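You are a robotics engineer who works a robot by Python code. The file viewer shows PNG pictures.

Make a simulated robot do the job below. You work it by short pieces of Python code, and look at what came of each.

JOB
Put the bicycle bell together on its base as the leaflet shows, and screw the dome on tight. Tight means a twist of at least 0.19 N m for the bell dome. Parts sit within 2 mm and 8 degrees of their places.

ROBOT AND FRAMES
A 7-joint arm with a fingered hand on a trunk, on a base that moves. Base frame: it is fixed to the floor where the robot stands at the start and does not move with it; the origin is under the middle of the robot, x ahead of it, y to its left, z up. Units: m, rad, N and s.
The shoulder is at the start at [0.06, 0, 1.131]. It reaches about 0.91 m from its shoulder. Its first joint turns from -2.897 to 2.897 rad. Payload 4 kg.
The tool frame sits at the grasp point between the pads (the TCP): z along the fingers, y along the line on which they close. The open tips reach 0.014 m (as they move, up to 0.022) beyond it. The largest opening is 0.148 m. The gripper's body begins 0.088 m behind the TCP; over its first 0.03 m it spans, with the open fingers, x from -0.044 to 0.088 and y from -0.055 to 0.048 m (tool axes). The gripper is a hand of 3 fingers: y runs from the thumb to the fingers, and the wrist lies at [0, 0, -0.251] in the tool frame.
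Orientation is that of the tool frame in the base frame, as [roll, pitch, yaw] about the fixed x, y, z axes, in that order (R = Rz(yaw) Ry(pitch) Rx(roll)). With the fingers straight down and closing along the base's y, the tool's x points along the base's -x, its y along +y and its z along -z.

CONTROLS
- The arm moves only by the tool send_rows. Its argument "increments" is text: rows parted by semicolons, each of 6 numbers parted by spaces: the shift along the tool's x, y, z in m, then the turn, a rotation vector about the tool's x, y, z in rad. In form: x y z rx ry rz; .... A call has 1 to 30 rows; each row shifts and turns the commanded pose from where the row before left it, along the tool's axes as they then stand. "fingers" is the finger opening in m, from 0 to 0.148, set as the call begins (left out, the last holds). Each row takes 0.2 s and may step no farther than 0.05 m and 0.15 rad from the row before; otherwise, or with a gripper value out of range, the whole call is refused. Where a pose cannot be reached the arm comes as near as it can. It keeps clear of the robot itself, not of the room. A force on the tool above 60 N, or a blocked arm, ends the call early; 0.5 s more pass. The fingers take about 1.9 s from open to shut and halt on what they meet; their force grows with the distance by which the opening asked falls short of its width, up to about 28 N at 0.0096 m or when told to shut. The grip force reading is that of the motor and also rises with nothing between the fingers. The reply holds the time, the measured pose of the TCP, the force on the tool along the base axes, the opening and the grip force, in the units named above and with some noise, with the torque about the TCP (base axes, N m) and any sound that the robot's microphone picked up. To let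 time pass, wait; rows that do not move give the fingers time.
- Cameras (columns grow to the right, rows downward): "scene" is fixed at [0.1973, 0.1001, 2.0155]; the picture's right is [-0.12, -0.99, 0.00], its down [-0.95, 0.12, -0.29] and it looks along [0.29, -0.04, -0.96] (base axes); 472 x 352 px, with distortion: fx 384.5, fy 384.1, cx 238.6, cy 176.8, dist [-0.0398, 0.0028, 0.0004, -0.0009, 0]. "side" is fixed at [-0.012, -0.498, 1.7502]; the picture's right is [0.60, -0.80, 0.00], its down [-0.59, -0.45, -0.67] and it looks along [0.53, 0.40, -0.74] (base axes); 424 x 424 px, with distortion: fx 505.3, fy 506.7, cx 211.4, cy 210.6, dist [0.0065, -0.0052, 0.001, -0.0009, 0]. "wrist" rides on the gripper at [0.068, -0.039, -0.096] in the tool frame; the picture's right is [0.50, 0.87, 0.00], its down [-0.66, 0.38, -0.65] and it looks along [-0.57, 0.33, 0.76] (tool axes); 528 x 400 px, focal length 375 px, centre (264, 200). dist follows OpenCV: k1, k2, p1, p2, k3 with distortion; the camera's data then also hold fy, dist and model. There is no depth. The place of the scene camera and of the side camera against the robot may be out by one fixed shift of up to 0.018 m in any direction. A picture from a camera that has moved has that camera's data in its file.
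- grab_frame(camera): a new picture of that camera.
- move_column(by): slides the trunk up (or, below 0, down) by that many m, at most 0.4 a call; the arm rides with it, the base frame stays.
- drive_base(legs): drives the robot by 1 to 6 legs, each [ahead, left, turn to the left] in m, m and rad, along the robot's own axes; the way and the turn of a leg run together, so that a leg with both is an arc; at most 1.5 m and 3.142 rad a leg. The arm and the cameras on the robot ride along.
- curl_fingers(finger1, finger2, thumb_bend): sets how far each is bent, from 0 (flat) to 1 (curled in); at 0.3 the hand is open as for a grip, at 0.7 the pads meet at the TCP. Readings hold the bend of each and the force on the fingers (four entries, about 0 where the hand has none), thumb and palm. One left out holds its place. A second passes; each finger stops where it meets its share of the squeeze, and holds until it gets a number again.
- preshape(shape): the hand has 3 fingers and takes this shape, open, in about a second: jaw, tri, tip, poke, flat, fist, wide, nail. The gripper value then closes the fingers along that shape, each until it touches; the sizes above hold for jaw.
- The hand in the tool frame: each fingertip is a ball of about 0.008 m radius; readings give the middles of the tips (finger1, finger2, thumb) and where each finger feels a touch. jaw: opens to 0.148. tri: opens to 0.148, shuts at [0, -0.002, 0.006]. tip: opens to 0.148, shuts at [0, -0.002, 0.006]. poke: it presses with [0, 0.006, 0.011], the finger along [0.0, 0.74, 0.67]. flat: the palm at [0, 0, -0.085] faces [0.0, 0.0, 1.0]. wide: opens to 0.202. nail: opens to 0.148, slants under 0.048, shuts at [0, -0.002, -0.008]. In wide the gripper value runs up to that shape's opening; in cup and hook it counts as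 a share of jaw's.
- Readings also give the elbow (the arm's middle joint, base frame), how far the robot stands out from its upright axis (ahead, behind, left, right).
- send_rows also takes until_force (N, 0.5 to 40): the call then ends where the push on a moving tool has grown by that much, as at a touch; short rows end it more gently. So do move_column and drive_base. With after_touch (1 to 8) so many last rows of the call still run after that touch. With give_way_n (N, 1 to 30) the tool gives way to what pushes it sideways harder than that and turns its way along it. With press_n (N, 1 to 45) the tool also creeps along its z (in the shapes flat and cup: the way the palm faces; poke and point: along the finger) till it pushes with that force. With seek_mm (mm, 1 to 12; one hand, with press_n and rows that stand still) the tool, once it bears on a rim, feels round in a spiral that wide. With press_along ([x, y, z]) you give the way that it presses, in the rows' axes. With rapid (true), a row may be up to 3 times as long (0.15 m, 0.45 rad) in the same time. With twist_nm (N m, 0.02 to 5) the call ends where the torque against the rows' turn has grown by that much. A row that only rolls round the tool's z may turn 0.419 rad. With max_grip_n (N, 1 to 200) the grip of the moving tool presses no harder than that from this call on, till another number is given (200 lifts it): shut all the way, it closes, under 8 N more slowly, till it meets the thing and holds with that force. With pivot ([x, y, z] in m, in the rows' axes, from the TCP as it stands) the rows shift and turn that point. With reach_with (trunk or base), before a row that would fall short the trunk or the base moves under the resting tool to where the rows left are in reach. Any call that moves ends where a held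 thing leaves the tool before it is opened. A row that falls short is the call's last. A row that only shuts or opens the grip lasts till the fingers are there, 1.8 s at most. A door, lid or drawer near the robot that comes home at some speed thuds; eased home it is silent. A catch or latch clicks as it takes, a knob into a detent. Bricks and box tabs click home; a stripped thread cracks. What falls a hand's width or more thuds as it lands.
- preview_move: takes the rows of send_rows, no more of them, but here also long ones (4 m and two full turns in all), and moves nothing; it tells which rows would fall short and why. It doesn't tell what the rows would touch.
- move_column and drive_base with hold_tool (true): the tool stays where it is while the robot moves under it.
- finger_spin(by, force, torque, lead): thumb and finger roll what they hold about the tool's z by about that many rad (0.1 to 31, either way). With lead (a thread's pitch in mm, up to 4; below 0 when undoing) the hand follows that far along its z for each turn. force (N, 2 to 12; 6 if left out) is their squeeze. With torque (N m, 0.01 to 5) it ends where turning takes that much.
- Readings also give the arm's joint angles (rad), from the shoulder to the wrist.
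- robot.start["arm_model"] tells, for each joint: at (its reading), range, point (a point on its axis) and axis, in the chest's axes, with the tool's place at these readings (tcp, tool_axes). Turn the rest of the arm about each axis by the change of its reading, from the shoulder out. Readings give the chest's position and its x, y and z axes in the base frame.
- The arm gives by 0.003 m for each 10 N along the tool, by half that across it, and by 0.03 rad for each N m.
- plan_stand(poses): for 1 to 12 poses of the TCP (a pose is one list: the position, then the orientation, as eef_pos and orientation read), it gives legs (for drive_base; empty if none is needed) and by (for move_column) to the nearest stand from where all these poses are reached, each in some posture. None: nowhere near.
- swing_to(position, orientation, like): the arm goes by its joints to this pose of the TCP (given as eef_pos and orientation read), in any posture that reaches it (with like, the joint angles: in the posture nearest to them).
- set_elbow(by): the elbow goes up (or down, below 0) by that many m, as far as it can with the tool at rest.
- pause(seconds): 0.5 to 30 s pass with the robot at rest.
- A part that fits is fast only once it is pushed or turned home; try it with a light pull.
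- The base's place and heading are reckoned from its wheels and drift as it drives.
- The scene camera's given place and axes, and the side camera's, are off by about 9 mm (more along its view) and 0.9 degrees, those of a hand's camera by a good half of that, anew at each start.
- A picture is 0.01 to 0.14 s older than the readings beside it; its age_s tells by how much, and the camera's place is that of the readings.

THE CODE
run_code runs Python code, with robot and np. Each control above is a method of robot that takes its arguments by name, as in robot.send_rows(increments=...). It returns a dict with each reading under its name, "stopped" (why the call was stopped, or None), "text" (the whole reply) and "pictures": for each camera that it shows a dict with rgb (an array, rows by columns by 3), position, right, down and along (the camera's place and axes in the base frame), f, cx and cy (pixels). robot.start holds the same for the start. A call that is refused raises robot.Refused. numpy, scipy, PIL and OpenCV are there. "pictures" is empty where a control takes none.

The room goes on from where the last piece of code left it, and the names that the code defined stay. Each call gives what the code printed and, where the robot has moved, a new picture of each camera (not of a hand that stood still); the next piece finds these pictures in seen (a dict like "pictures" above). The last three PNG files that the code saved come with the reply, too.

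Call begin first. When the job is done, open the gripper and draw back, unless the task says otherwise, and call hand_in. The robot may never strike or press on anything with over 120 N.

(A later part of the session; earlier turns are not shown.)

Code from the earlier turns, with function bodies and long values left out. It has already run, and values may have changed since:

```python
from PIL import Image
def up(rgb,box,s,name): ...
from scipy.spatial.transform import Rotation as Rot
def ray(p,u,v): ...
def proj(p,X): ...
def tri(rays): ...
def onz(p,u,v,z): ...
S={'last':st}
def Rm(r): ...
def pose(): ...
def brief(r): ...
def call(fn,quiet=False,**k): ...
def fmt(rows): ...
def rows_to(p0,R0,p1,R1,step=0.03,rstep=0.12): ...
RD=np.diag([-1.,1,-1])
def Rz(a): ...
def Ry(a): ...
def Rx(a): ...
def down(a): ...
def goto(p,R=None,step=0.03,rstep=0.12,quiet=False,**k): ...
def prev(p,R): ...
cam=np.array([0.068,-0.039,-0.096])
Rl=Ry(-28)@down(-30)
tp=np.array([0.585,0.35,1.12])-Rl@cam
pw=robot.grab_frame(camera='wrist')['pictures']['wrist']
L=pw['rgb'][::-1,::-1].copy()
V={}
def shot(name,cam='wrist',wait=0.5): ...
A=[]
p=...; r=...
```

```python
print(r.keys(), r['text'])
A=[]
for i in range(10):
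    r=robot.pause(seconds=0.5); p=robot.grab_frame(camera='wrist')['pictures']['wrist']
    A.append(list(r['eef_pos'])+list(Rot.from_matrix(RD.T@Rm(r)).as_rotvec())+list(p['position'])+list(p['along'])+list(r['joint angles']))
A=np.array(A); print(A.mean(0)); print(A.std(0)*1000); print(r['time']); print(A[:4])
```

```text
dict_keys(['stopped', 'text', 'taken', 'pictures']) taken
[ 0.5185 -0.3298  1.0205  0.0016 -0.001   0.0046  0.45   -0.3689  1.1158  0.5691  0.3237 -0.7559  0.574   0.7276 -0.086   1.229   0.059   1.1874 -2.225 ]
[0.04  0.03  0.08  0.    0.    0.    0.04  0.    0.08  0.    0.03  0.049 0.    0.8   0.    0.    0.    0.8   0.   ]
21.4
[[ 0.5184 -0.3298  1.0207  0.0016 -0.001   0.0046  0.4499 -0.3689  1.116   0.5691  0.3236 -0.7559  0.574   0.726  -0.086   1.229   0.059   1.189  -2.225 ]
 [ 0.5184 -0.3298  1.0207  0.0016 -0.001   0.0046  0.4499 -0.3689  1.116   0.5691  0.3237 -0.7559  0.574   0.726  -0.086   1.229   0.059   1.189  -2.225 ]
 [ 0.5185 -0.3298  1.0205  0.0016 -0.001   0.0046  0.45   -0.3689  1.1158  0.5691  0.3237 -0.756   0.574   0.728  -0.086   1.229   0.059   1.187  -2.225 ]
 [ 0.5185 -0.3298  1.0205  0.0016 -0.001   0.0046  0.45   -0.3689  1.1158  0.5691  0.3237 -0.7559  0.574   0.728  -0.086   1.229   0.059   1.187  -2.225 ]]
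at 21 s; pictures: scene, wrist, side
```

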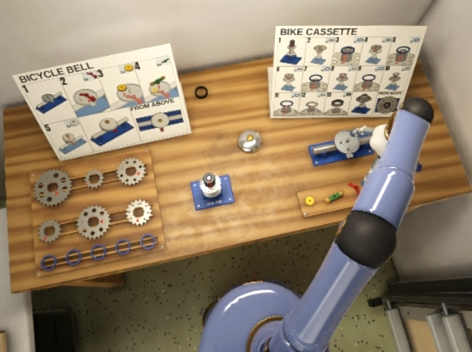

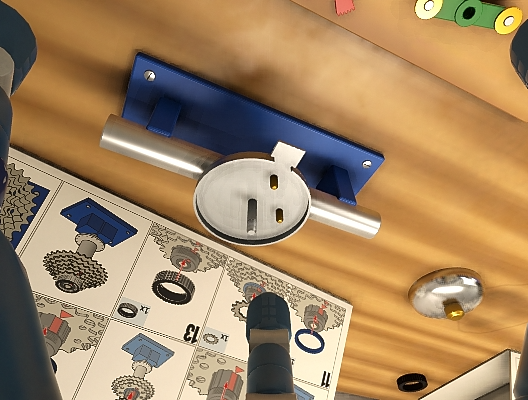

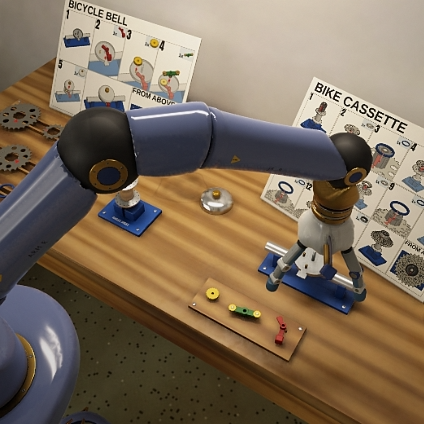

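```python
p=V['b0']
Rc0=p['tR'].T@np.stack([p['right'],p['down'],p['along']],1); tc0=p['tR'].T@(p['position']-p['tp'])
print(Rc0,tc0)
tips=np.array([[0.0715,0.0417,0.006],[-0.0712,0.0411,0.006],[0,-0.082,0.006]])
def viewpose(target,yaw,tilt,dist):
    R=down(yaw); a=R@Rc0[:,2]; h=np.array([a[0],a[1],0]);h/=np.linalg.norm(h)
    ax=np.cross([0,0,1.],h)   # positive tilt: look more steeply down
    R=Rot.from_rotvec(ax*np.radians(tilt)).as_matrix()@R
    c=np.array(target)-dist*(R@Rc0[:,2]); return c-R@tc0,R
B=np.array([0.60,-0.295,0.915])
plan=[(30,0,0.22),(-30,20,0.21),(-60,0,0.21),(-100,10,0.22),(-150,15,0.22),(-200,15,0.22)]
for i,(y,t,d) in enumerate(plan):
    tp,R=viewpose(B,y,t,d); print(y,tp,(tp+tips@R.T)[:,2].min(),(tp+tips@R.T)[:,0].max())
for i,(y,t,d) in enumerate(plan[:4]):
    tp,R=viewpose(B,y,t,d); r=goto(tp,R); shot('b%d'%(i+1)); print(r['joint angles'])
def sheet(names,fn,cols=2):
    ims=[V[n]['rgb'] for n in names]
    while len(ims)%cols: ims.append(np.zeros_like(ims[0]))
    Image.fromarray(np.vstack([np.hstack(ims[i:i+cols]) for i in range(0,len(ims),cols)])).save(fn)
sheet(['b1','b2','b3','b4'],'a.png')
```

```text
[[ 0.4984 -0.6559 -0.567 ]
 [ 0.8669  0.3758  0.3274]
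 [-0.0017 -0.6546  0.7559]] [ 0.0682 -0.0396 -0.0953]
30 [ 0.5673 -0.3514  0.986 ] 0.980002924605131 0.6084089024526358
-30 [ 0.5666 -0.2949  0.9947] 0.9609107181806431 0.6418147540173142
-60 [ 0.5493 -0.2656  0.9784] 0.9724434563059375 0.6204956326148857
-100 [ 0.5824 -0.2462  0.9962] 0.976055790814808 0.635736185696287
-150 [ 0.6224 -0.2565  1.0005] 0.9733767905781374 0.7052530744254739
-200 [ 0.6439 -0.2874  1.0005] 0.9733767905781376 0.6969941789089427
t 22.8 pos [ 0.568  -0.3528  0.9847] ori [-3.14  -0.006 -2.614] F [-0.4, 0.0, -0.1] T [0.0, -0.04, 0.01] gap 0.148 grip 0.1 stop None
[0.618, 0.97, 0.033, 0.883, -0.033, 1.29, -2.688]
t 25.8 pos [ 0.5667 -0.2995  0.9944] ori [-2.992 -0.283  2.695] F [-0.7, -1.0, 0.5] T [-0.01, 0.01, 0.01] gap 0.148 grip 0.2 stop None
[0.454, 1.33, -0.173, 0.18, -0.002, 1.908, -1.663]
t 28.0 pos [ 0.5485 -0.2663  0.9795] ori [ 3.137 -0.004  2.089] F [-0.8, 0.1, 0.0] T [0.0, 0.0, 0.02] gap 0.148 grip 0.0 stop None
[0.326, 0.764, -0.286, 1.326, 0.229, 1.082, -1.162]
t 30.1 pos [ 0.5822 -0.2453  0.9945] ori [-3.05  -0.15   1.399] F [-0.5, -0.6, 0.5] T [-0.03, 0.01, 0.03] gap 0.148 grip 0.0 stop None
[0.326, 0.946, -0.356, 0.956, 0.394, 1.431, -0.483]
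at 31 s; pictures: scene, wrist, side, a.png
```

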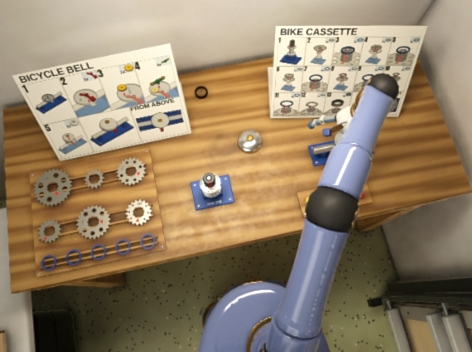

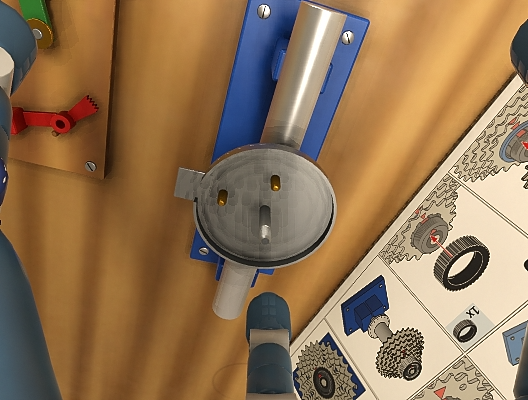

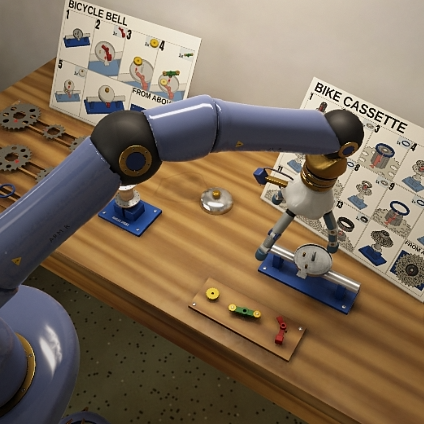

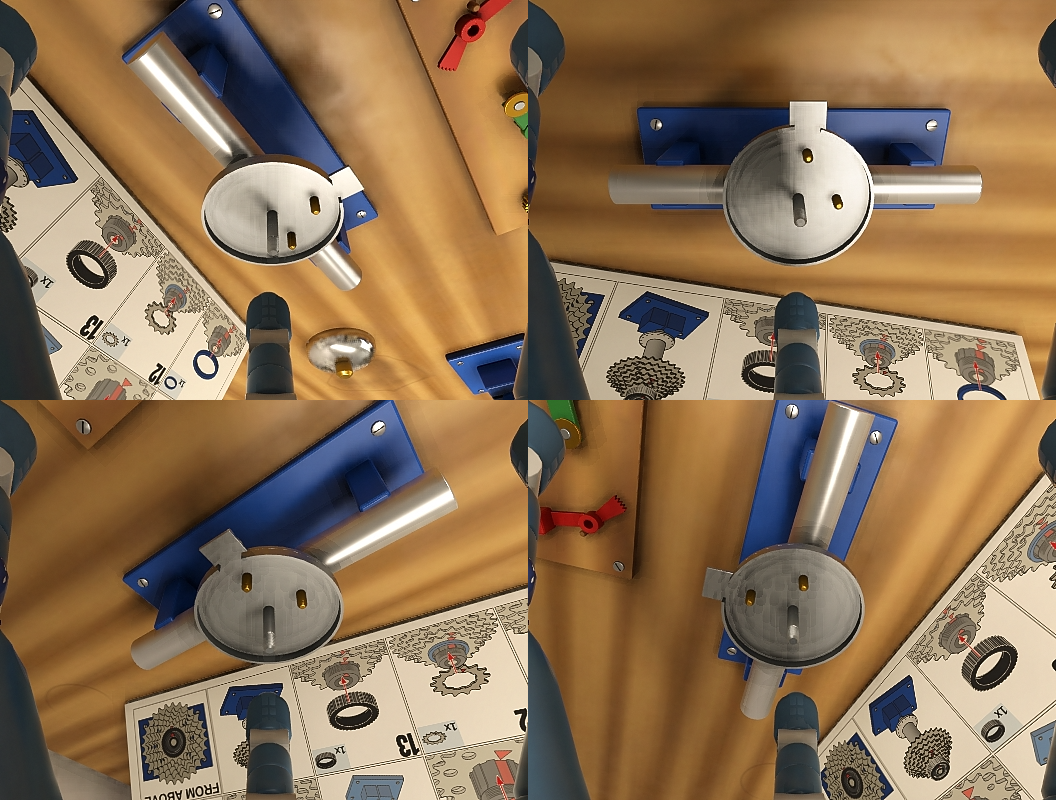

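```python
for i,(y,t,d) in enumerate(plan[4:]):
    tp,R=viewpose(B,y,t,d); r=goto(tp,R); shot('b%d'%(i+5)); print(r['joint angles'])
T=np.array([0.45,-0.24,0.855])
planT=[(-200,10,0.27),(-120,10,0.26),(-75,25,0.25),(-30,10,0.25)]
for i,(y,t,d) in enumerate(planT):
    tp,R=viewpose(T,y,t,d); print(tp,(tp+tips@R.T)[:,2].min())
    if i==0: goto(pose()[0]+[-0.05,0,0.02])
    r=goto(tp,R); shot('t%d'%(i+1)); print(r['joint angles'])
sheet(['b5','b6','t1','t2','t3','t4'],'a.png')
```

```text
t 32.5 pos [ 0.6236 -0.2551  1.0015] ori [-3.008 -0.222  0.497] F [0.1, -0.8, -1.6] T [-0.02, -0.04, -0.02] gap 0.148 grip 0.0 stop None
[0.351, 0.979, -0.424, 0.904, 0.62, 1.367, 0.307]
t 35.0 pos [ 0.6428 -0.2894  0.9996] ori [-3.002 -0.23  -0.37 ] F [1.0, 0.6, 1.0] T [0.01, 0.02, -0.01] gap 0.148 grip 0.1 stop None
[0.239, 0.949, -0.611, 1.038, 0.747, 1.143, 1.061]
[ 0.5264 -0.2267  0.9791] 0.9589632968309556
t 36.2 pos [ 0.594  -0.2893  1.0201] ori [-3.002 -0.235 -0.367] F [-0.1, -0.6, -0.1] T [-0.04, -0.03, 0.03] gap 0.148 grip 0.1 stop None
t 37.5 pos [ 0.5263 -0.2272  0.9813] ori [-3.06  -0.15  -0.357] F [0.7, 0.1, 0.6] T [-0.03, 0.0, 0.02] gap 0.148 grip 0.0 stop None
[0.023, 0.642, -0.663, 1.686, 0.646, 0.89, 0.958]
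[ 0.4501 -0.1676  0.9706] 0.9503817956277261
t 40.7 pos [ 0.4473 -0.1673  0.9704] ori [-3.058 -0.158  1.048] F [0.2, -0.3, 0.2] T [-0.02, 0.0, -0.02] gap 0.148 grip 0.1 stop None
[0.204, 0.487, -0.368, 1.878, 0.405, 0.934, -0.288]
[ 0.4237 -0.2135  0.9757] 0.9355639987762137
t 43.1 pos [ 0.4252 -0.2128  0.9736] ori [-2.911 -0.377  1.788] F [0.4, 0.3, 0.8] T [-0.02, -0.01, -0.01] gap 0.148 grip 0.1 stop None
[0.433, 0.71, -0.216, 1.51, 0.209, 1.379, -0.977]
[ 0.3827 -0.2399  0.962 ] 0.9418002944244965
t 45.3 pos [ 0.3817 -0.2403  0.9637] ori [-3.057 -0.148  2.616] F [0.6, -0.2, 0.0] T [0.01, 0.01, 0.04] gap 0.148 grip 0.0 stop None
[0.461, 0.469, -0.148, 1.895, -0.038, 0.923, -1.625]
at 46 s; pictures: scene, wrist, side, a.png
```

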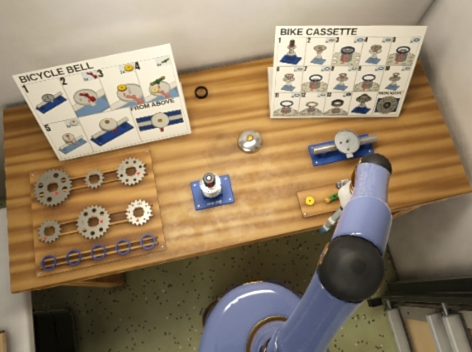

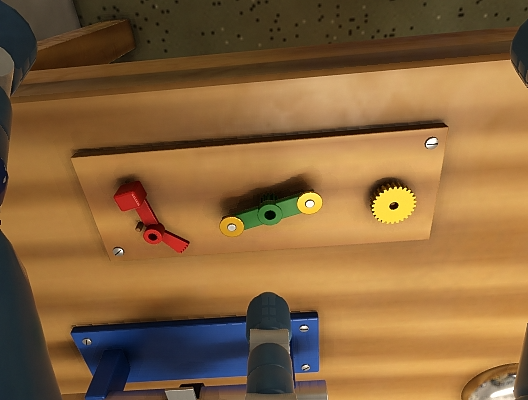

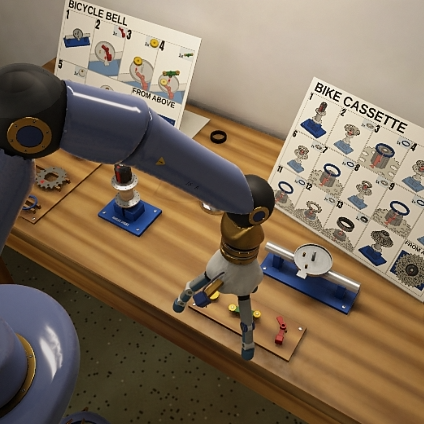

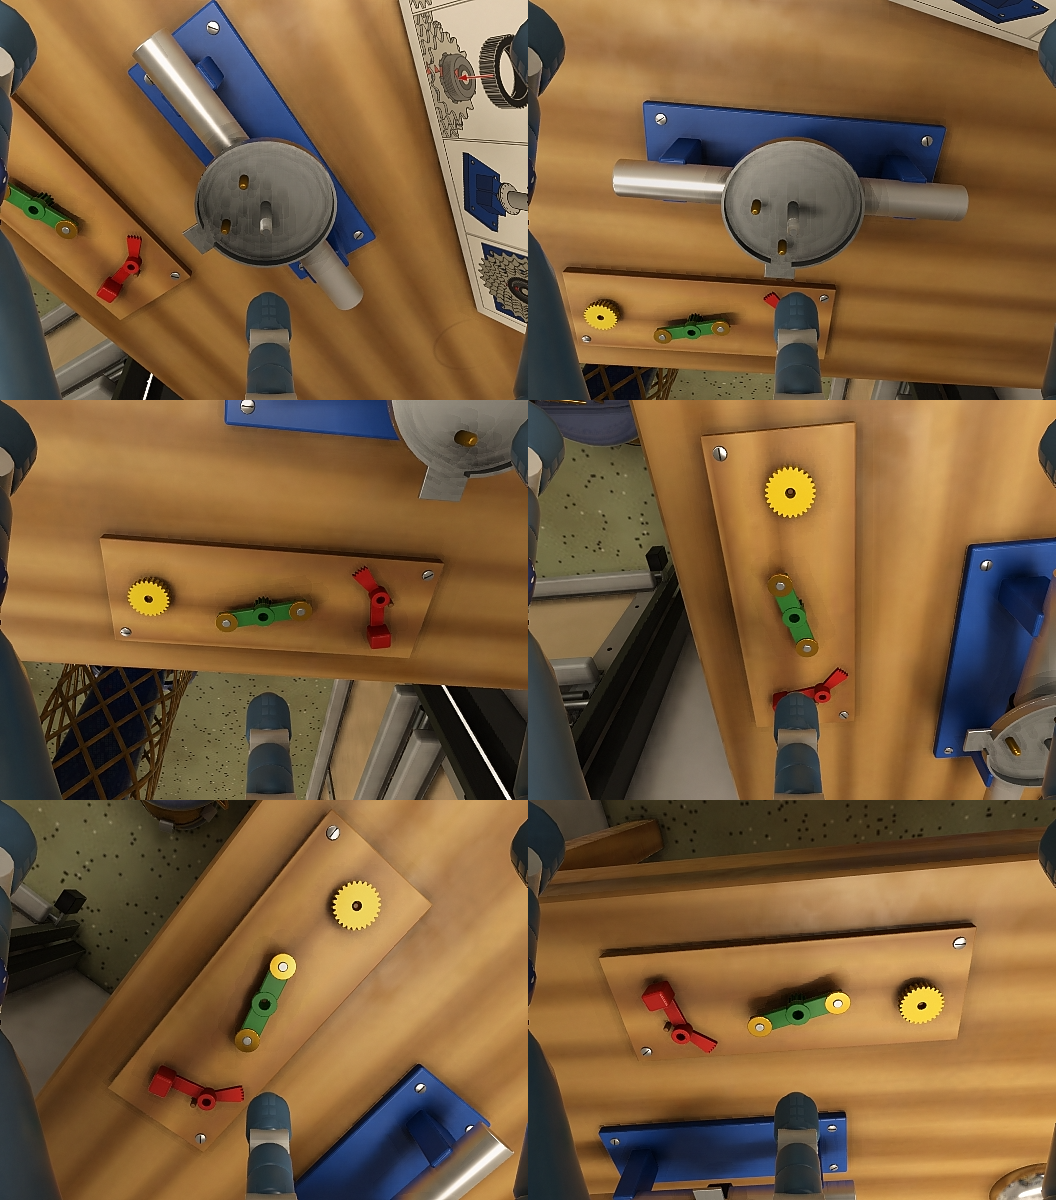

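```python
from scipy.optimize import least_squares
OBS={
'b0':{'FR':(149.5,75.5),'FL':(366.5,163.5),'str':(468,12.5)},
'b1':{'FR':(215,11),'FL':(361,213.5),'lev':(473,29.5)},
'b2':{'FR':(128,124.5),'FL':(403.5,125)},
'b3':{'FR':(143,182.5),'FL':(378,28.5),'TR':(83,27)},
'b4':{'FR':(203,251),'FL':(264,11.5),'BL':(347,37.5),'TR':(91,166),'lev':(60,124)},
'b5':{'BL':(212.5,28),'BR':(358,235),'TR':(175,275),'lev':(132,267.5),'str':(35,210)},
'b6':{'BL':(132.5,119),'BR':(398,141),'TR':(295,298),'TL':(58,339),'gear':(72.5,317),'str':(164,332.5)},
't1':{'TL':(125.5,232),'TR':(428,175),'gear':(148.5,198.5),'str':(263.5,217),'lev':(380.5,200)},
't2':{'TL':(192,53.5),'TR':(315.5,314.5),'gear':(262.5,92.5),'str':(266,218),'lev':(294.5,293),'FL':(458,165.5),'FR':(420.5,350.5)},
't3':{'TL':(333,33),'TR':(200.5,338.5),'gear':(357,105.5),'str':(264,204),'lev':(206,301.5),'FL':(420,288)},
't4':{'TL':(431.5,143),'TR':(118,251.5),'gear':(393.5,205.5),'str':(269.5,214),'lev':(153.5,236.5),'FR':(86.5,342),'FL':(304,328),'BL':(305,367.5)},
}
CAL={'x':np.zeros(8)}
def fix(p,x=None):
    x=CAL['x'] if x is None else x
    Rw=np.stack([p['right'],p['down'],p['along']],1)
    Rt=Rw@Rc0.T; tp=np.array(p['position'])-Rt@tc0
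    Rn=Rw@Rot.from_rotvec(x[3:6]).as_matrix()
    q={'position':np.array(p['position'])+Rt@x[:3],'right':Rn[:,0],'down':Rn[:,1],'along':Rn[:,2],'f':p['f']*(1+x[6]),'cx':p['cx']-0.5,'cy':p['cy']-0.5,'rgb':p['rgb'],'tp':tp,'tR':Rt}
    return q
def BA(OBS,freef=False):
    names=sorted({k for o in OBS.values() for k in o})
    X0=[tri([ray(fix(V[v]),*o[n]) for v,o in OBS.items() if n in o])[0] for n in names]
    def res(z):
        x=z[:8];X=z[8:].reshape(-1,3);out=[]
        for v,o in OBS.items():
            q=fix(V[v],x)
            for n,uv in o.items(): out+=list(proj(q,X[names.index(n)])[0]-uv)
        return np.array(out+[x[6]*(10 if freef else 1e5),x[7]*1e3])
    s=least_squares(res,np.r_[CAL['x'],np.ravel(X0)],loss='soft_l1',x_scale=0.001)
    CAL['x']=s.x[:8]; PT=dict(zip(names,s.x[8:].reshape(-1,3)))
    rr=res(s.x)[:-2].reshape(-1,2); print('rms',np.sqrt((rr**2).mean()),'x',s.x[:8]*1000)
    print('sd',np.sqrt(np.diag(np.linalg.inv(s.jac.T@s.jac)))[:8]*1000*np.sqrt((rr**2).mean()))
    i=0
    for v,o in OBS.items():
        print(v,{n:tuple(np.round(rr[i+j],1).tolist()) for j,n in enumerate(o)}); i+=len(o)
    return PT
PT=BA(OBS)
for k,v in PT.items(): print(k,v)
```

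```text
rms 1.077281745479037 x [-5.461  -1.8929  3.0824 -5.7781  8.6052 -3.4632  0.     -0.    ]
sd [0.771  1.0393 1.332  3.6509 3.9057 1.8613 0.0108 1.0773]
b0 {'FR': (-0.5, -1.1), 'FL': (0.0, -0.5), 'str': (0.4, -1.6)}
b1 {'FR': (-0.2, 1.2), 'FL': (-0.5, 0.4), 'lev': (-0.7, 0.0)}
b2 {'FR': (-0.0, -1.5), 'FL': (-0.0, -0.7)}
b3 {'FR': (0.8, -0.2), 'FL': (0.4, -0.1), 'TR': (2.0, -0.3)}
b4 {'FR': (1.3, 0.4), 'FL': (1.3, -0.0), 'BL': (1.4, -0.8), 'TR': (0.1, 0.6), 'lev': (0.5, -0.1)}
b5 {'BL': (-0.4, 0.9), 'BR': (0.0, -0.0), 'TR': (-0.2, 1.3), 'lev': (-1.7, 0.1), 'str': (-1.0, 0.3)}
b6 {'BL': (2.5, -0.1), 'BR': (0.0, 0.0), 'TR': (3.6, 0.2), 'TL': (1.7, 0.1), 'gear': (1.4, 0.3), 'str': (1.8, -0.4)}
t1 {'TL': (0.7, -1.8), 'TR': (-1.2, -0.4), 'gear': (0.5, -1.5), 'str': (0.1, -2.1), 'lev': (-1.0, -0.8)}
t2 {'TL': (-1.8, 0.2), 'TR': (-1.6, -0.2), 'gear': (-2.0, -0.1), 'str': (-1.1, -0.4), 'lev': (-2.4, 3.0), 'FL': (-2.6, -0.0), 'FR': (-1.9, -0.4)}
t3 {'TL': (0.3, -0.5), 'TR': (-0.1, -0.4), 'gear': (0.2, -0.1), 'str': (0.7, 0.5), 'lev': (-0.1, -0.3), 'FL': (-0.1, 0.1)}
t4 {'TL': (0.5, 1.1), 'TR': (-0.4, 1.0), 'gear': (0.7, 1.1), 'str': (0.1, 2.0), 'lev': (-1.3, 0.4), 'FR': (-0.5, 1.4), 'FL': (-0.5, 1.5), 'BL': (0.4, 0.2)}
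BL [ 0.6151 -0.2053  0.8674]
BR [ 0.6327 -0.3754  0.8751]
FL [ 0.5658 -0.2103  0.8679]
FR [ 0.582  -0.3851  0.8685]
TL [ 0.4081 -0.1464  0.8676]
TR [ 0.4887 -0.3421  0.8677]
gear [ 0.445  -0.1639  0.8766]
lev [ 0.4693 -0.3137  0.8757]
str [ 0.4482 -0.2394  0.8827]
at 46 s; pictures: none, as the robot has not moved
```

```python
r=goto([0.42,-0.24,0.99],down(-30))
Z='0 0 0 0 0 0'
def fing(g,n=1,**k):
    r=call('send_rows',quiet=True,increments=';'.join([Z]*n),fingers=g,**k); return r
ims=[]
for sh in ['tip','nail','jaw']:
    r=call('preshape',quiet=True,shape=sh); print(sh,r['fingertips'],r['bend'])
    for g in [0.06,0.04,0.025,0.012]:
        r=fing(g,4); print(' ',g,r['finger_gap'],r['fingertips'],r['bend'],r['finger_force'])
        if g in(0.04,0.012): shot(sh+str(g),wait=0); ims.append(sh+str(g))
sheet(ims,'a.png')
```

```text
t 46.5 pos [ 0.4215 -0.2415  0.9898] ori [-3.139 -0.001  2.619] F [-0.7, -0.4, 0.3] T [0.01, 0.0, 0.0] gap 0.148 grip 0.1 stop None
tip [[0.0715, 0.0417, 0.0061], [-0.0712, 0.0411, 0.0055], [0.0, -0.0818, 0.0063]] [0.3, 0.3, 0.3]
  0.06 0.0597 [[0.0312, 0.0194, 0.0059], [-0.032, 0.0191, 0.0053], [-0.0002, -0.0367, 0.0056]] [0.54, 0.54, 0.54] 0.1
  0.04 0.04 [[0.0242, 0.0133, 0.0057], [-0.0235, 0.0142, 0.0062], [-0.0004, -0.028, 0.0061]] [0.6, 0.6, 0.59] 0.1
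  0.025 0.0255 [[0.0173, 0.0102, 0.0062], [-0.017, 0.0101, 0.0053], [-0.0003, -0.021, 0.0056]] [0.64, 0.64, 0.63] 0.0
  0.012 0.0127 [[0.012, 0.007, 0.0062], [-0.0121, 0.0068, 0.0057], [0.0006, -0.0143, 0.0066]] [0.67, 0.67, 0.66] 0.0
nail [[0.0694, 0.0404, 0.0062], [-0.0699, 0.0397, 0.0063], [0.0005, -0.0814, 0.0062]] [0.31, 0.31, 0.32]
  0.06 0.0596 [[0.0333, 0.0198, -0.0009], [-0.033, 0.0191, -0.0008], [-0.0002, -0.0386, -0.0005]] [0.55, 0.56, 0.44] 0.1
  0.04 0.039 [[0.0244, 0.014, -0.0079], [-0.0244, 0.0144, -0.0079], [0.0002, -0.0276, -0.0082]] [0.63, 0.63, 0.52] 0.2
  0.025 0.0246 [[0.018, 0.0098, -0.008], [-0.0182, 0.0095, -0.0079], [-0.0003, -0.0207, -0.0081]] [0.68, 0.68, 0.56] 0.1
  0.012 0.0119 [[0.0118, 0.0069, -0.0089], [-0.0118, 0.0077, -0.0081], [-0.0006, -0.0136, -0.0082]] [0.72, 0.72, 0.6] 0.0
jaw [[0.0695, 0.0403, 0.0054], [-0.0696, 0.0399, 0.0062], [-0.0003, -0.0808, 0.0067]] [0.31, 0.31, 0.31]
  0.06 0.0602 [[0.0324, 0.0197, 0.0062], [-0.0333, 0.0196, 0.0055], [0.0003, -0.0383, 0.0059]] [0.54, 0.54, 0.54] 0.1
  0.04 0.0403 [[0.023, 0.0122, 0.005], [-0.0242, 0.0136, 0.0054], [0.0007, -0.028, 0.0057]] [0.6, 0.6, 0.59] 0.1
  0.025 0.0237 [[0.0176, 0.0099, 0.0056], [-0.0175, 0.0099, 0.0057], [0.0001, -0.02, 0.0059]] [0.63, 0.64, 0.63] 0.0
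  0.012 0.0107 [[0.0119, 0.007, 0.0062], [-0.0104, 0.007, 0.0065], [-0.0003, -0.0146, 0.0061]] [0.67, 0.67, 0.67] 0.1
at 72 s; pictures: scene, wrist, side, a.png
```

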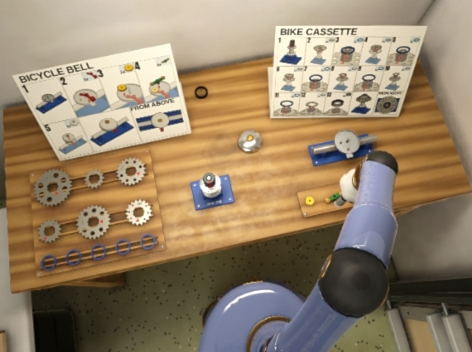

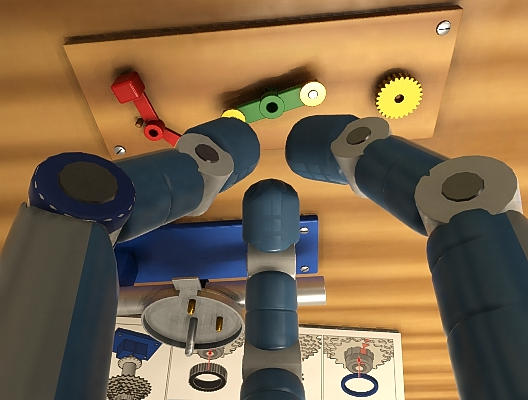

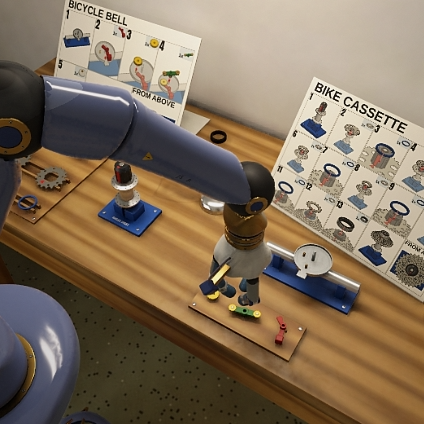

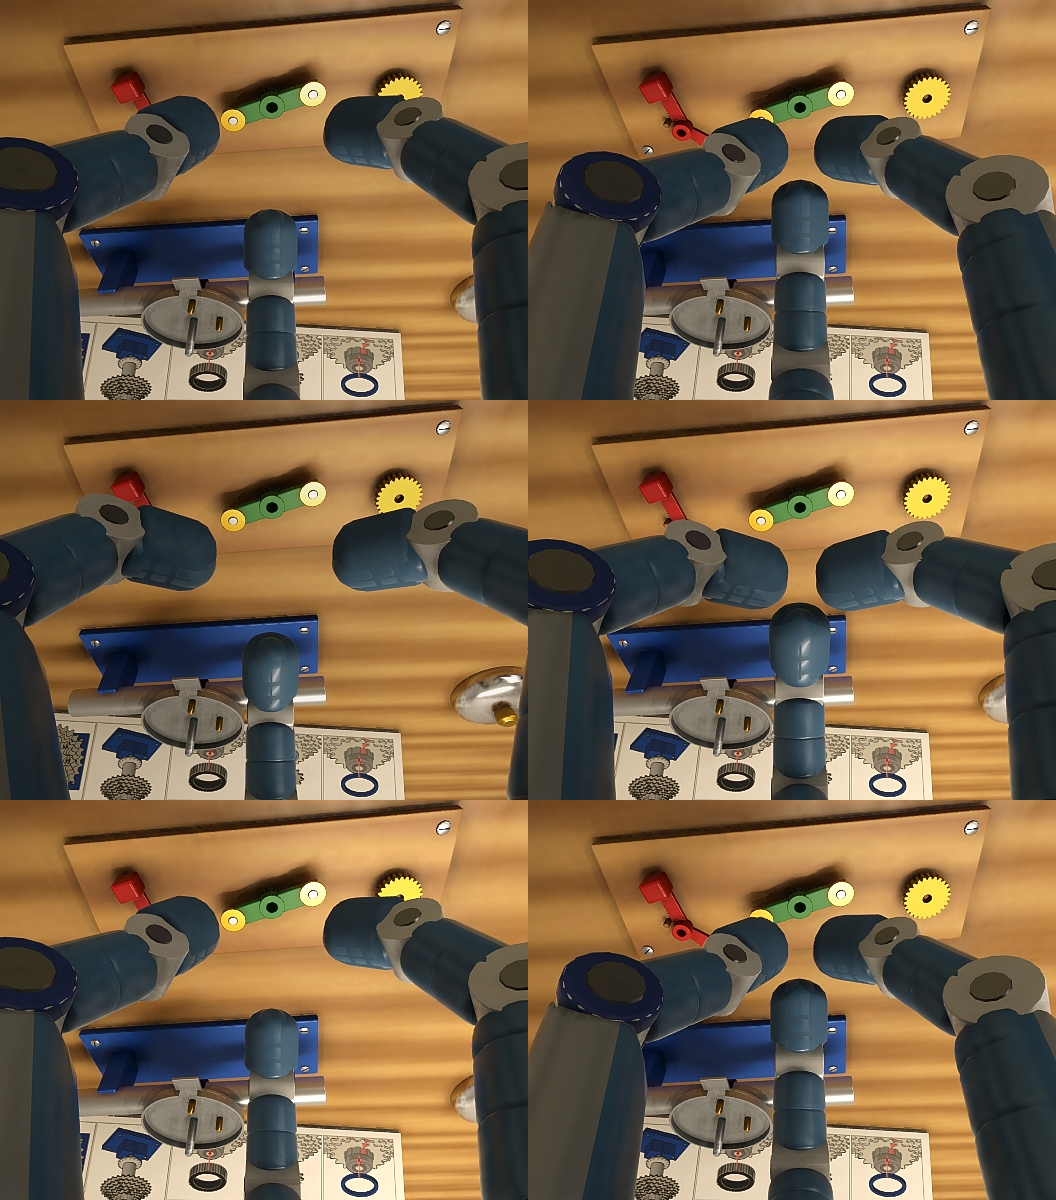

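```python
call('preshape',quiet=True,shape='tip'); fing(0.10,3)
def crop(name,X,half=70,s=5):
    q=fix(V[name]); u,v=proj(q,X)[0]; u=int(round(u));v=int(round(v))
    im=Image.fromarray(q['rgb']).crop((u-half,v-half,u+half,v+half)).resize((2*half*s,2*half*s),Image.BICUBIC)
    return im
def crops(lst,fn,cols=2,half=70,s=5):
    ims=[crop(n,X,half,s) for n,X in lst]; W=ims[0].width
    out=Image.new('RGB',(W*cols,W*((len(ims)+cols-1)//cols)))
    for i,im in enumerate(ims): out.paste(im,((i%cols)*W,(i//cols)*W))
    out.save(fn)
LV=np.array([0.462,-0.315,0.872])
for i,(y,t,d) in enumerate([(-30,-20,0.19),(25,0,0.185),(-120,-15,0.19),(-90,25,0.20)]):
    tp,R=viewpose(LV,y,t,d); tt=tp+(tips*[0.72,0.72,1])@R.T; print(tp,tt[:,2].min(),tt[:,0].max())
    r=goto(tp,R); shot('l%d'%(i+1))
crops([('l%d'%i,LV) for i in (1,2,3,4)],'a.png')
```

```text
[ 0.4027 -0.3149  0.9018] 0.8860892440105735 0.4603656088339114
t 76.3 pos [ 0.4014 -0.3136  0.9004] ori [2.958 0.294 2.586] F [0.0, -1.0, 0.7] T [0.0, 0.04, 0.0] gap 0.0997 grip 0.1 stop None
[ 0.4377 -0.3495  0.9165] 0.9105447855579535 0.47160549763961823
t 78.9 pos [ 0.4391 -0.3494  0.9194] ori [ 3.14   0.004 -2.697] F [-0.7, -0.3, -0.1] T [0.0, 0.01, -0.02] gap 0.0997 grip 0.0 stop None
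[ 0.4621 -0.2585  0.9069] 0.8934472444846553 0.5138795382921186
t 84.2 pos [ 0.4613 -0.258   0.9071] ori [3.005 0.234 1.028] F [-0.7, -0.7, 0.1] T [-0.01, 0.01, 0.01] gap 0.0997 grip 0.0 stop None
[ 0.4503 -0.2945  0.9447] 0.9142018057768719 0.48047520194802534
t 86.8 pos [ 0.4496 -0.2937  0.9436] ori [-2.914 -0.374  1.527] F [-0.3, -0.1, 0.7] T [0.02, 0.0, -0.02] gap 0.0997 grip 0.0 stop None
at 87 s; pictures: scene, wrist, side, a.png
```

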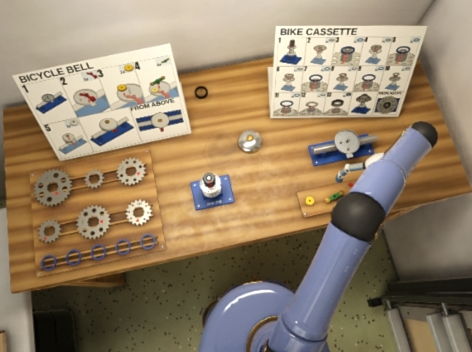

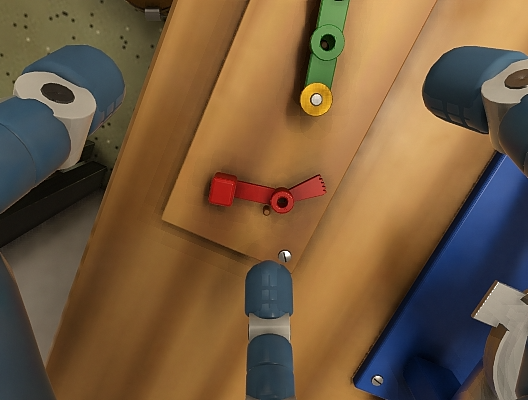

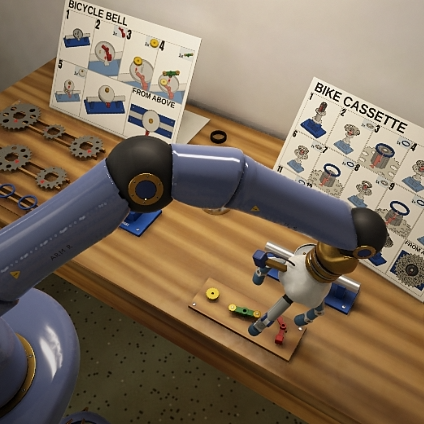

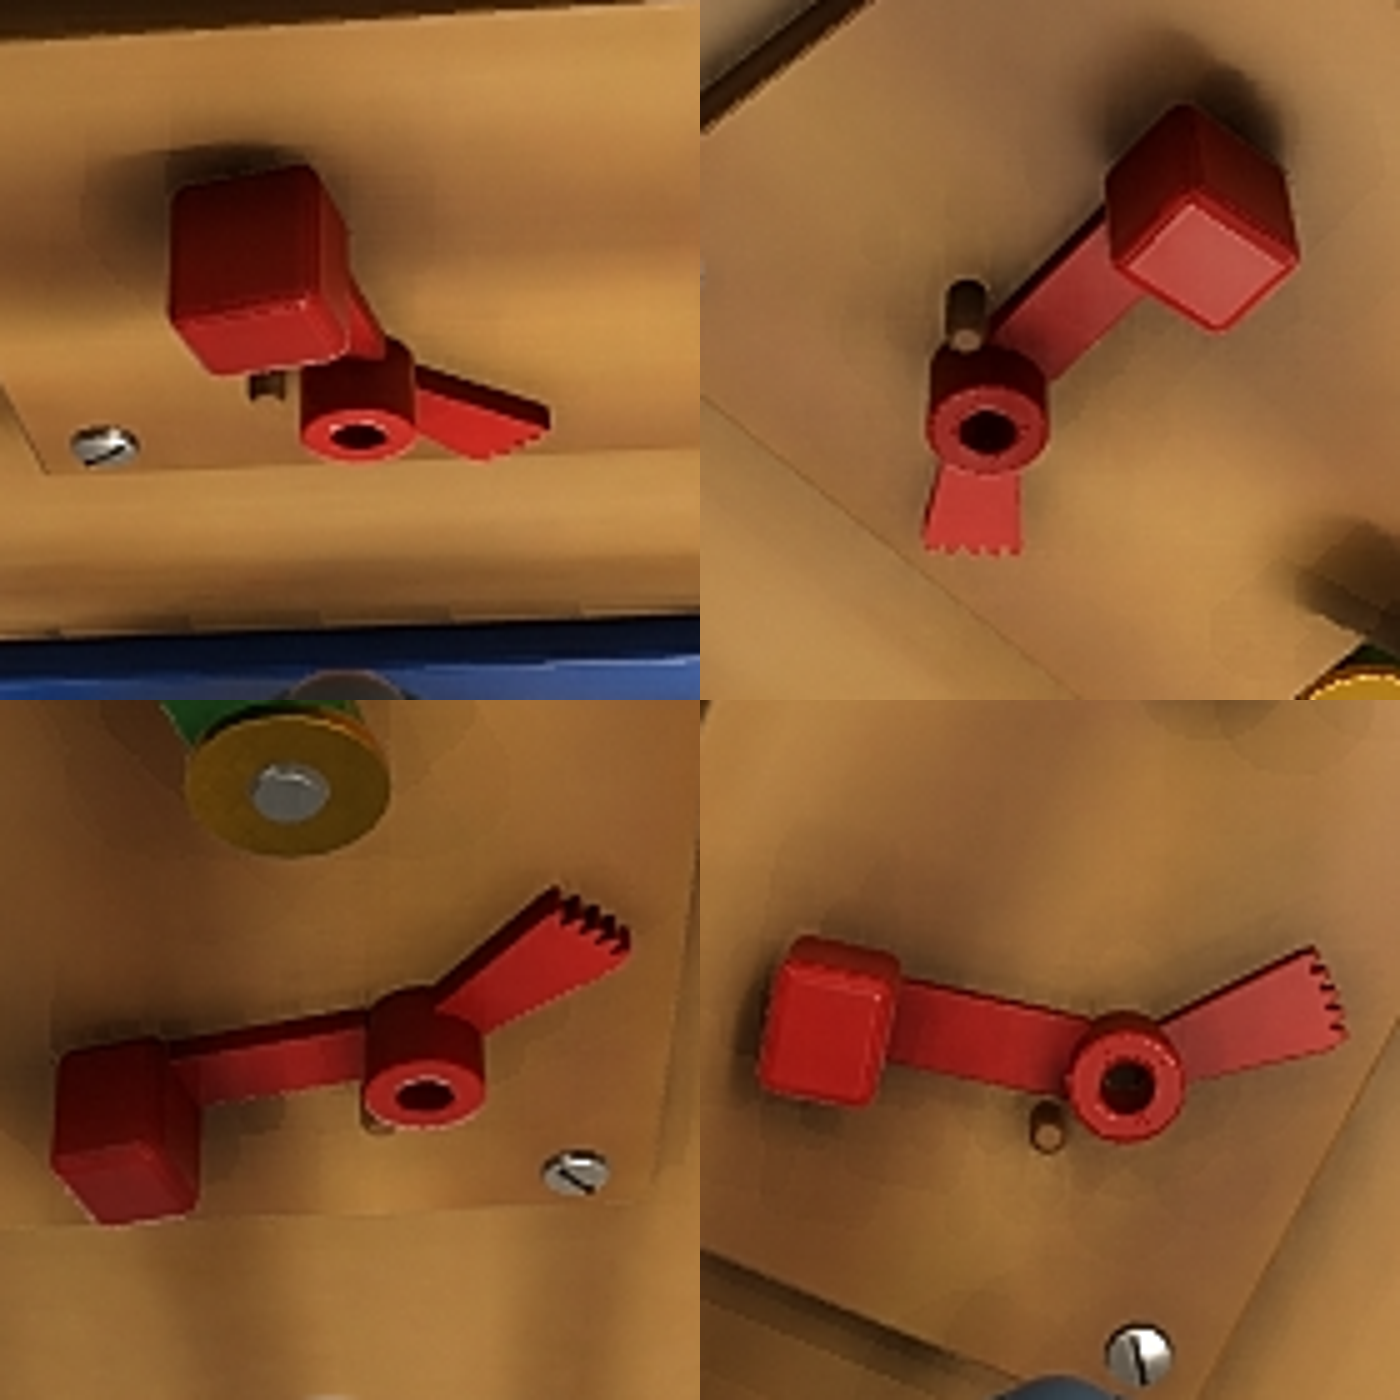

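```python
def uncrop(name,X,x,y,half=70,s=5):
    u,v=proj(fix(V[name]),X)[0]; W=2*half*s
    return (int(round(u))-half+((x%W)+0.5)/s-0.5, int(round(v))-half+((y%W)+0.5)/s-0.5)
def triC(X,d,half=70,s=5,label=''):
    R=[ray(fix(V[n]),*uncrop(n,X,*xy,half,s)) for n,xy in d.items()]
    Y,e=tri(R); print(label,Y,np.round(np.array(e)*1000,2)); return Y
hub=triC(LV,{'l1':(359,435),'l2':(287,431),'l3':(423,396),'l4':(427,386)},label='hub')
cube=triC(LV,{'l1':(260,335),'l2':(508,264),'l3':(126,480),'l4':(124,338)},label='cube')
sect=triC(LV,{'l1':(522,442),'l2':(273,551),'l3':(592,231),'l4':(631,295)},label='sect')
peg=triC(LV,{'l1':(266,398),'l2':(264,339),'l4':(347,435)},label='peg')
scr=triC(LV,{'l1':(104,445),'l3':(576,473),'l4':(439,655)},label='TR')
GS=np.array([0.447,-0.205,0.875])
goto(pose()[0]+[0,0,0.02],quiet=True)
for i,(y,t,d) in enumerate([(-50,28,0.215),(-30,-25,0.215),(-150,-15,0.21),(-210,5,0.2)]):
    tp,R=viewpose(GS,y,t,d); tt=tp+(tips*[0.72,0.72,1])@R.T; print(tp,tt[:,2].min(),tt[:,0].max())
    if i in(2,3): goto(pose()[0]+[0,0,0.03],quiet=True); goto(tp+[0,0,0.03],R,quiet=True)
    r=goto(tp,R); shot('g%d'%(i+1))
crops([('g%d'%i,PT['gear']) for i in (1,2,3,4)],'a.png',half=50,s=6)
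crops([('g%d'%i,PT['str']) for i in (1,2,3,4)],'b.png',half=85,s=4)
```

```text
hub [ 0.4695 -0.3139  0.8776] [0.3  1.01 0.82 0.82]
cube [ 0.4402 -0.323   0.8824] [0.51 0.69 0.71 0.29]
sect [ 0.4839 -0.296   0.8714] [0.29 1.02 0.84 0.54]
peg [ 0.4662 -0.3231  0.8749] [0.48 0.73 0.95]
TR [ 0.4879 -0.3418  0.8694] [0.54 0.33 0.77]
[ 0.4254 -0.197   0.9634] 0.9303253588249408 0.47181378177306244
t 89.5 pos [ 0.4264 -0.1975  0.9618] ori [-2.888 -0.419  2.22 ] F [0.1, 0.7, 0.4] T [-0.01, -0.02, 0.0] gap 0.0997 grip 0.0 stop None
[ 0.3625 -0.2049  0.9098] 0.8918348020772849 0.41867714563269204
t 92.3 pos [ 0.361  -0.2033  0.9098] ori [2.918 0.375 2.576] F [0.0, 0.0, 0.1] T [0.04, 0.01, 0.01] gap 0.0997 grip 0.1 stop None
[ 0.4836 -0.1418  0.9211] 0.9076620285198873 0.5419543696711471
t 98.4 pos [ 0.4823 -0.1425  0.9212] ori [3.01  0.227 0.508] F [0.1, 1.1, 0.0] T [-0.03, -0.03, 0.02] gap 0.0997 grip 0.0 stop None
[ 0.494  -0.2051  0.9352] 0.9240737394311253 0.5239860161810914
t 102.9 pos [ 0.4947 -0.2063  0.9324] ori [-3.107 -0.07  -0.522] F [-0.2, -0.8, 0.2] T [0.05, 0.01, 0.02] gap 0.0997 grip 0.1 stop None
at 103 s; pictures: scene, wrist, side, a.png, b.png
```

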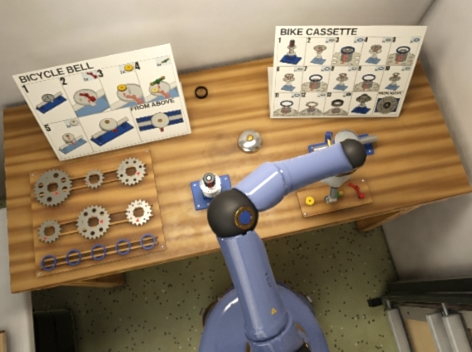

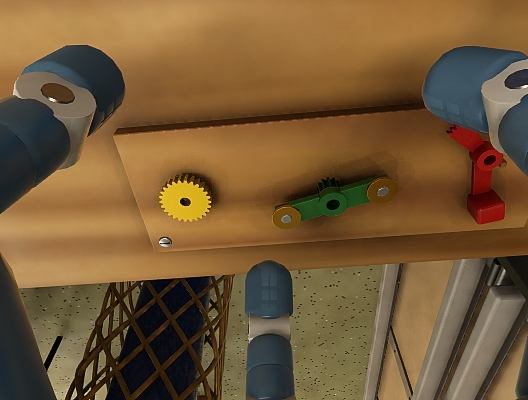

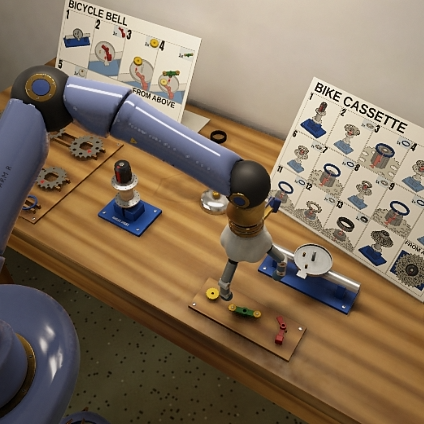

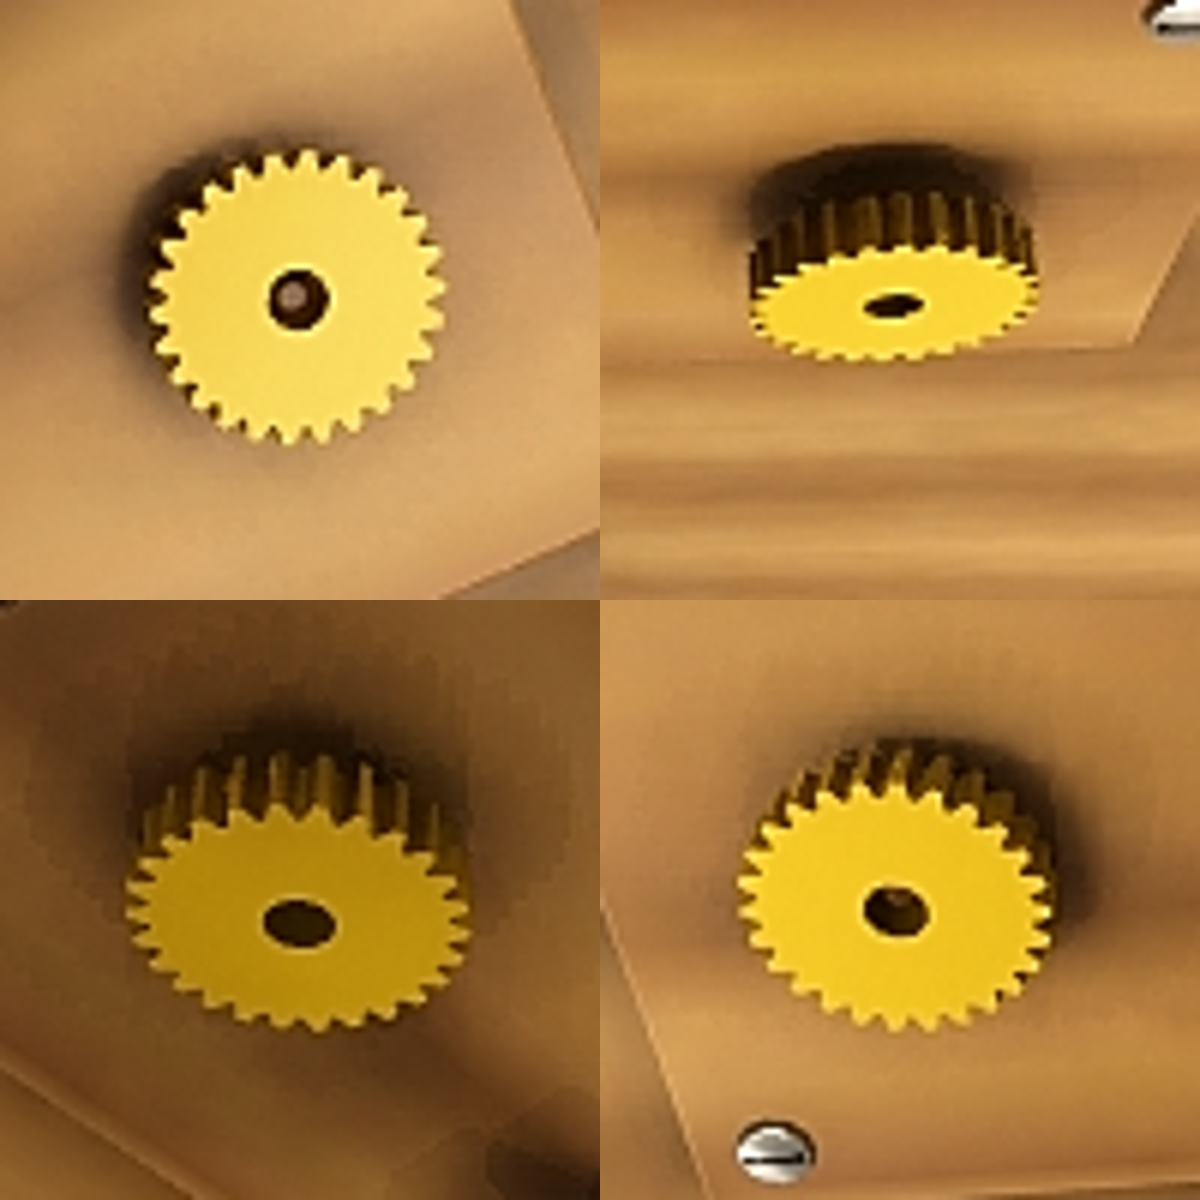

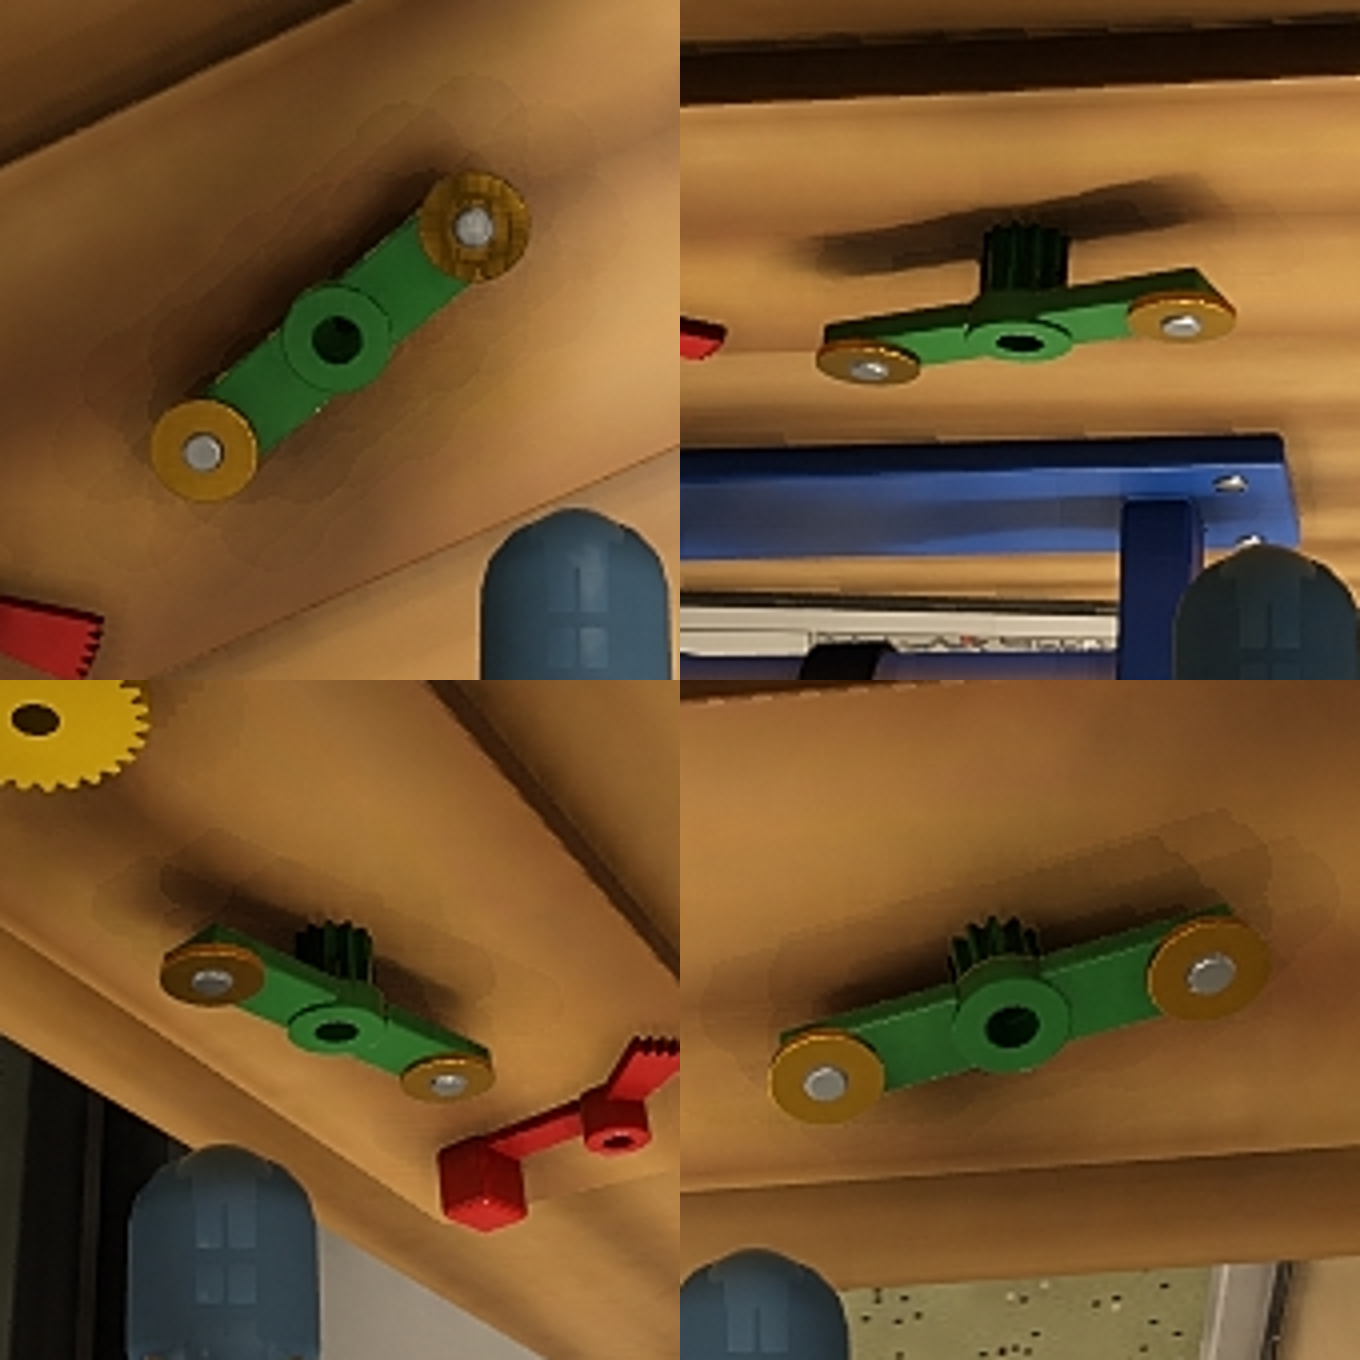

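```python
def addobs(X,half,s,d):
    for feat,dd in d.items():
        for n,xy in dd.items(): OBS.setdefault(n,{})[feat]=uncrop(n,X,*xy,half,s)
addobs(LV,70,5,{'lev':{'l1':(359,435),'l2':(287,431),'l3':(423,396),'l4':(427,386)},
'cube':{'l1':(260,335),'l2':(508,264),'l3':(126,480),'l4':(124,338)},
'sect':{'l1':(522,442),'l2':(273,551),'l3':(592,231),'l4':(631,295)},
'TR':{'l1':(104,445),'l3':(576,473),'l4':(439,655)},'rivR':{'l3':(291,93)}})
addobs(PT['gear'],50,6,{'gear':{'g1':(298,298),'g2':(893,305),'g3':(299,923),'g4':(896,911)},'TL':{'g4':(775,1153)}})
addobs(PT['str'],85,4,{'str':{'g1':(338,339),'g2':(1018,343),'g3':(336,1031),'g4':(1012,1026)},
'rivL':{'g1':(474,227),'g2':(1181,326),'g3':(212,983),'g4':(825,1084)},
'rivR':{'g1':(203,453),'g2':(869,372),'g3':(448,1084),'g4':(1211,974)},'lev':{'g3':(618,1141)}})
del OBS['t2']['lev']
B2=np.array([0.592,-0.295,0.925])
crops([('b%d'%i,B2) for i in (0,1,2,3)],'a.png',half=85,s=4)
crops([('b%d'%i,B2) for i in (4,5,6)],'b.png',half=85,s=4)
```

```text
at 103 s; pictures: a.png, b.png
```

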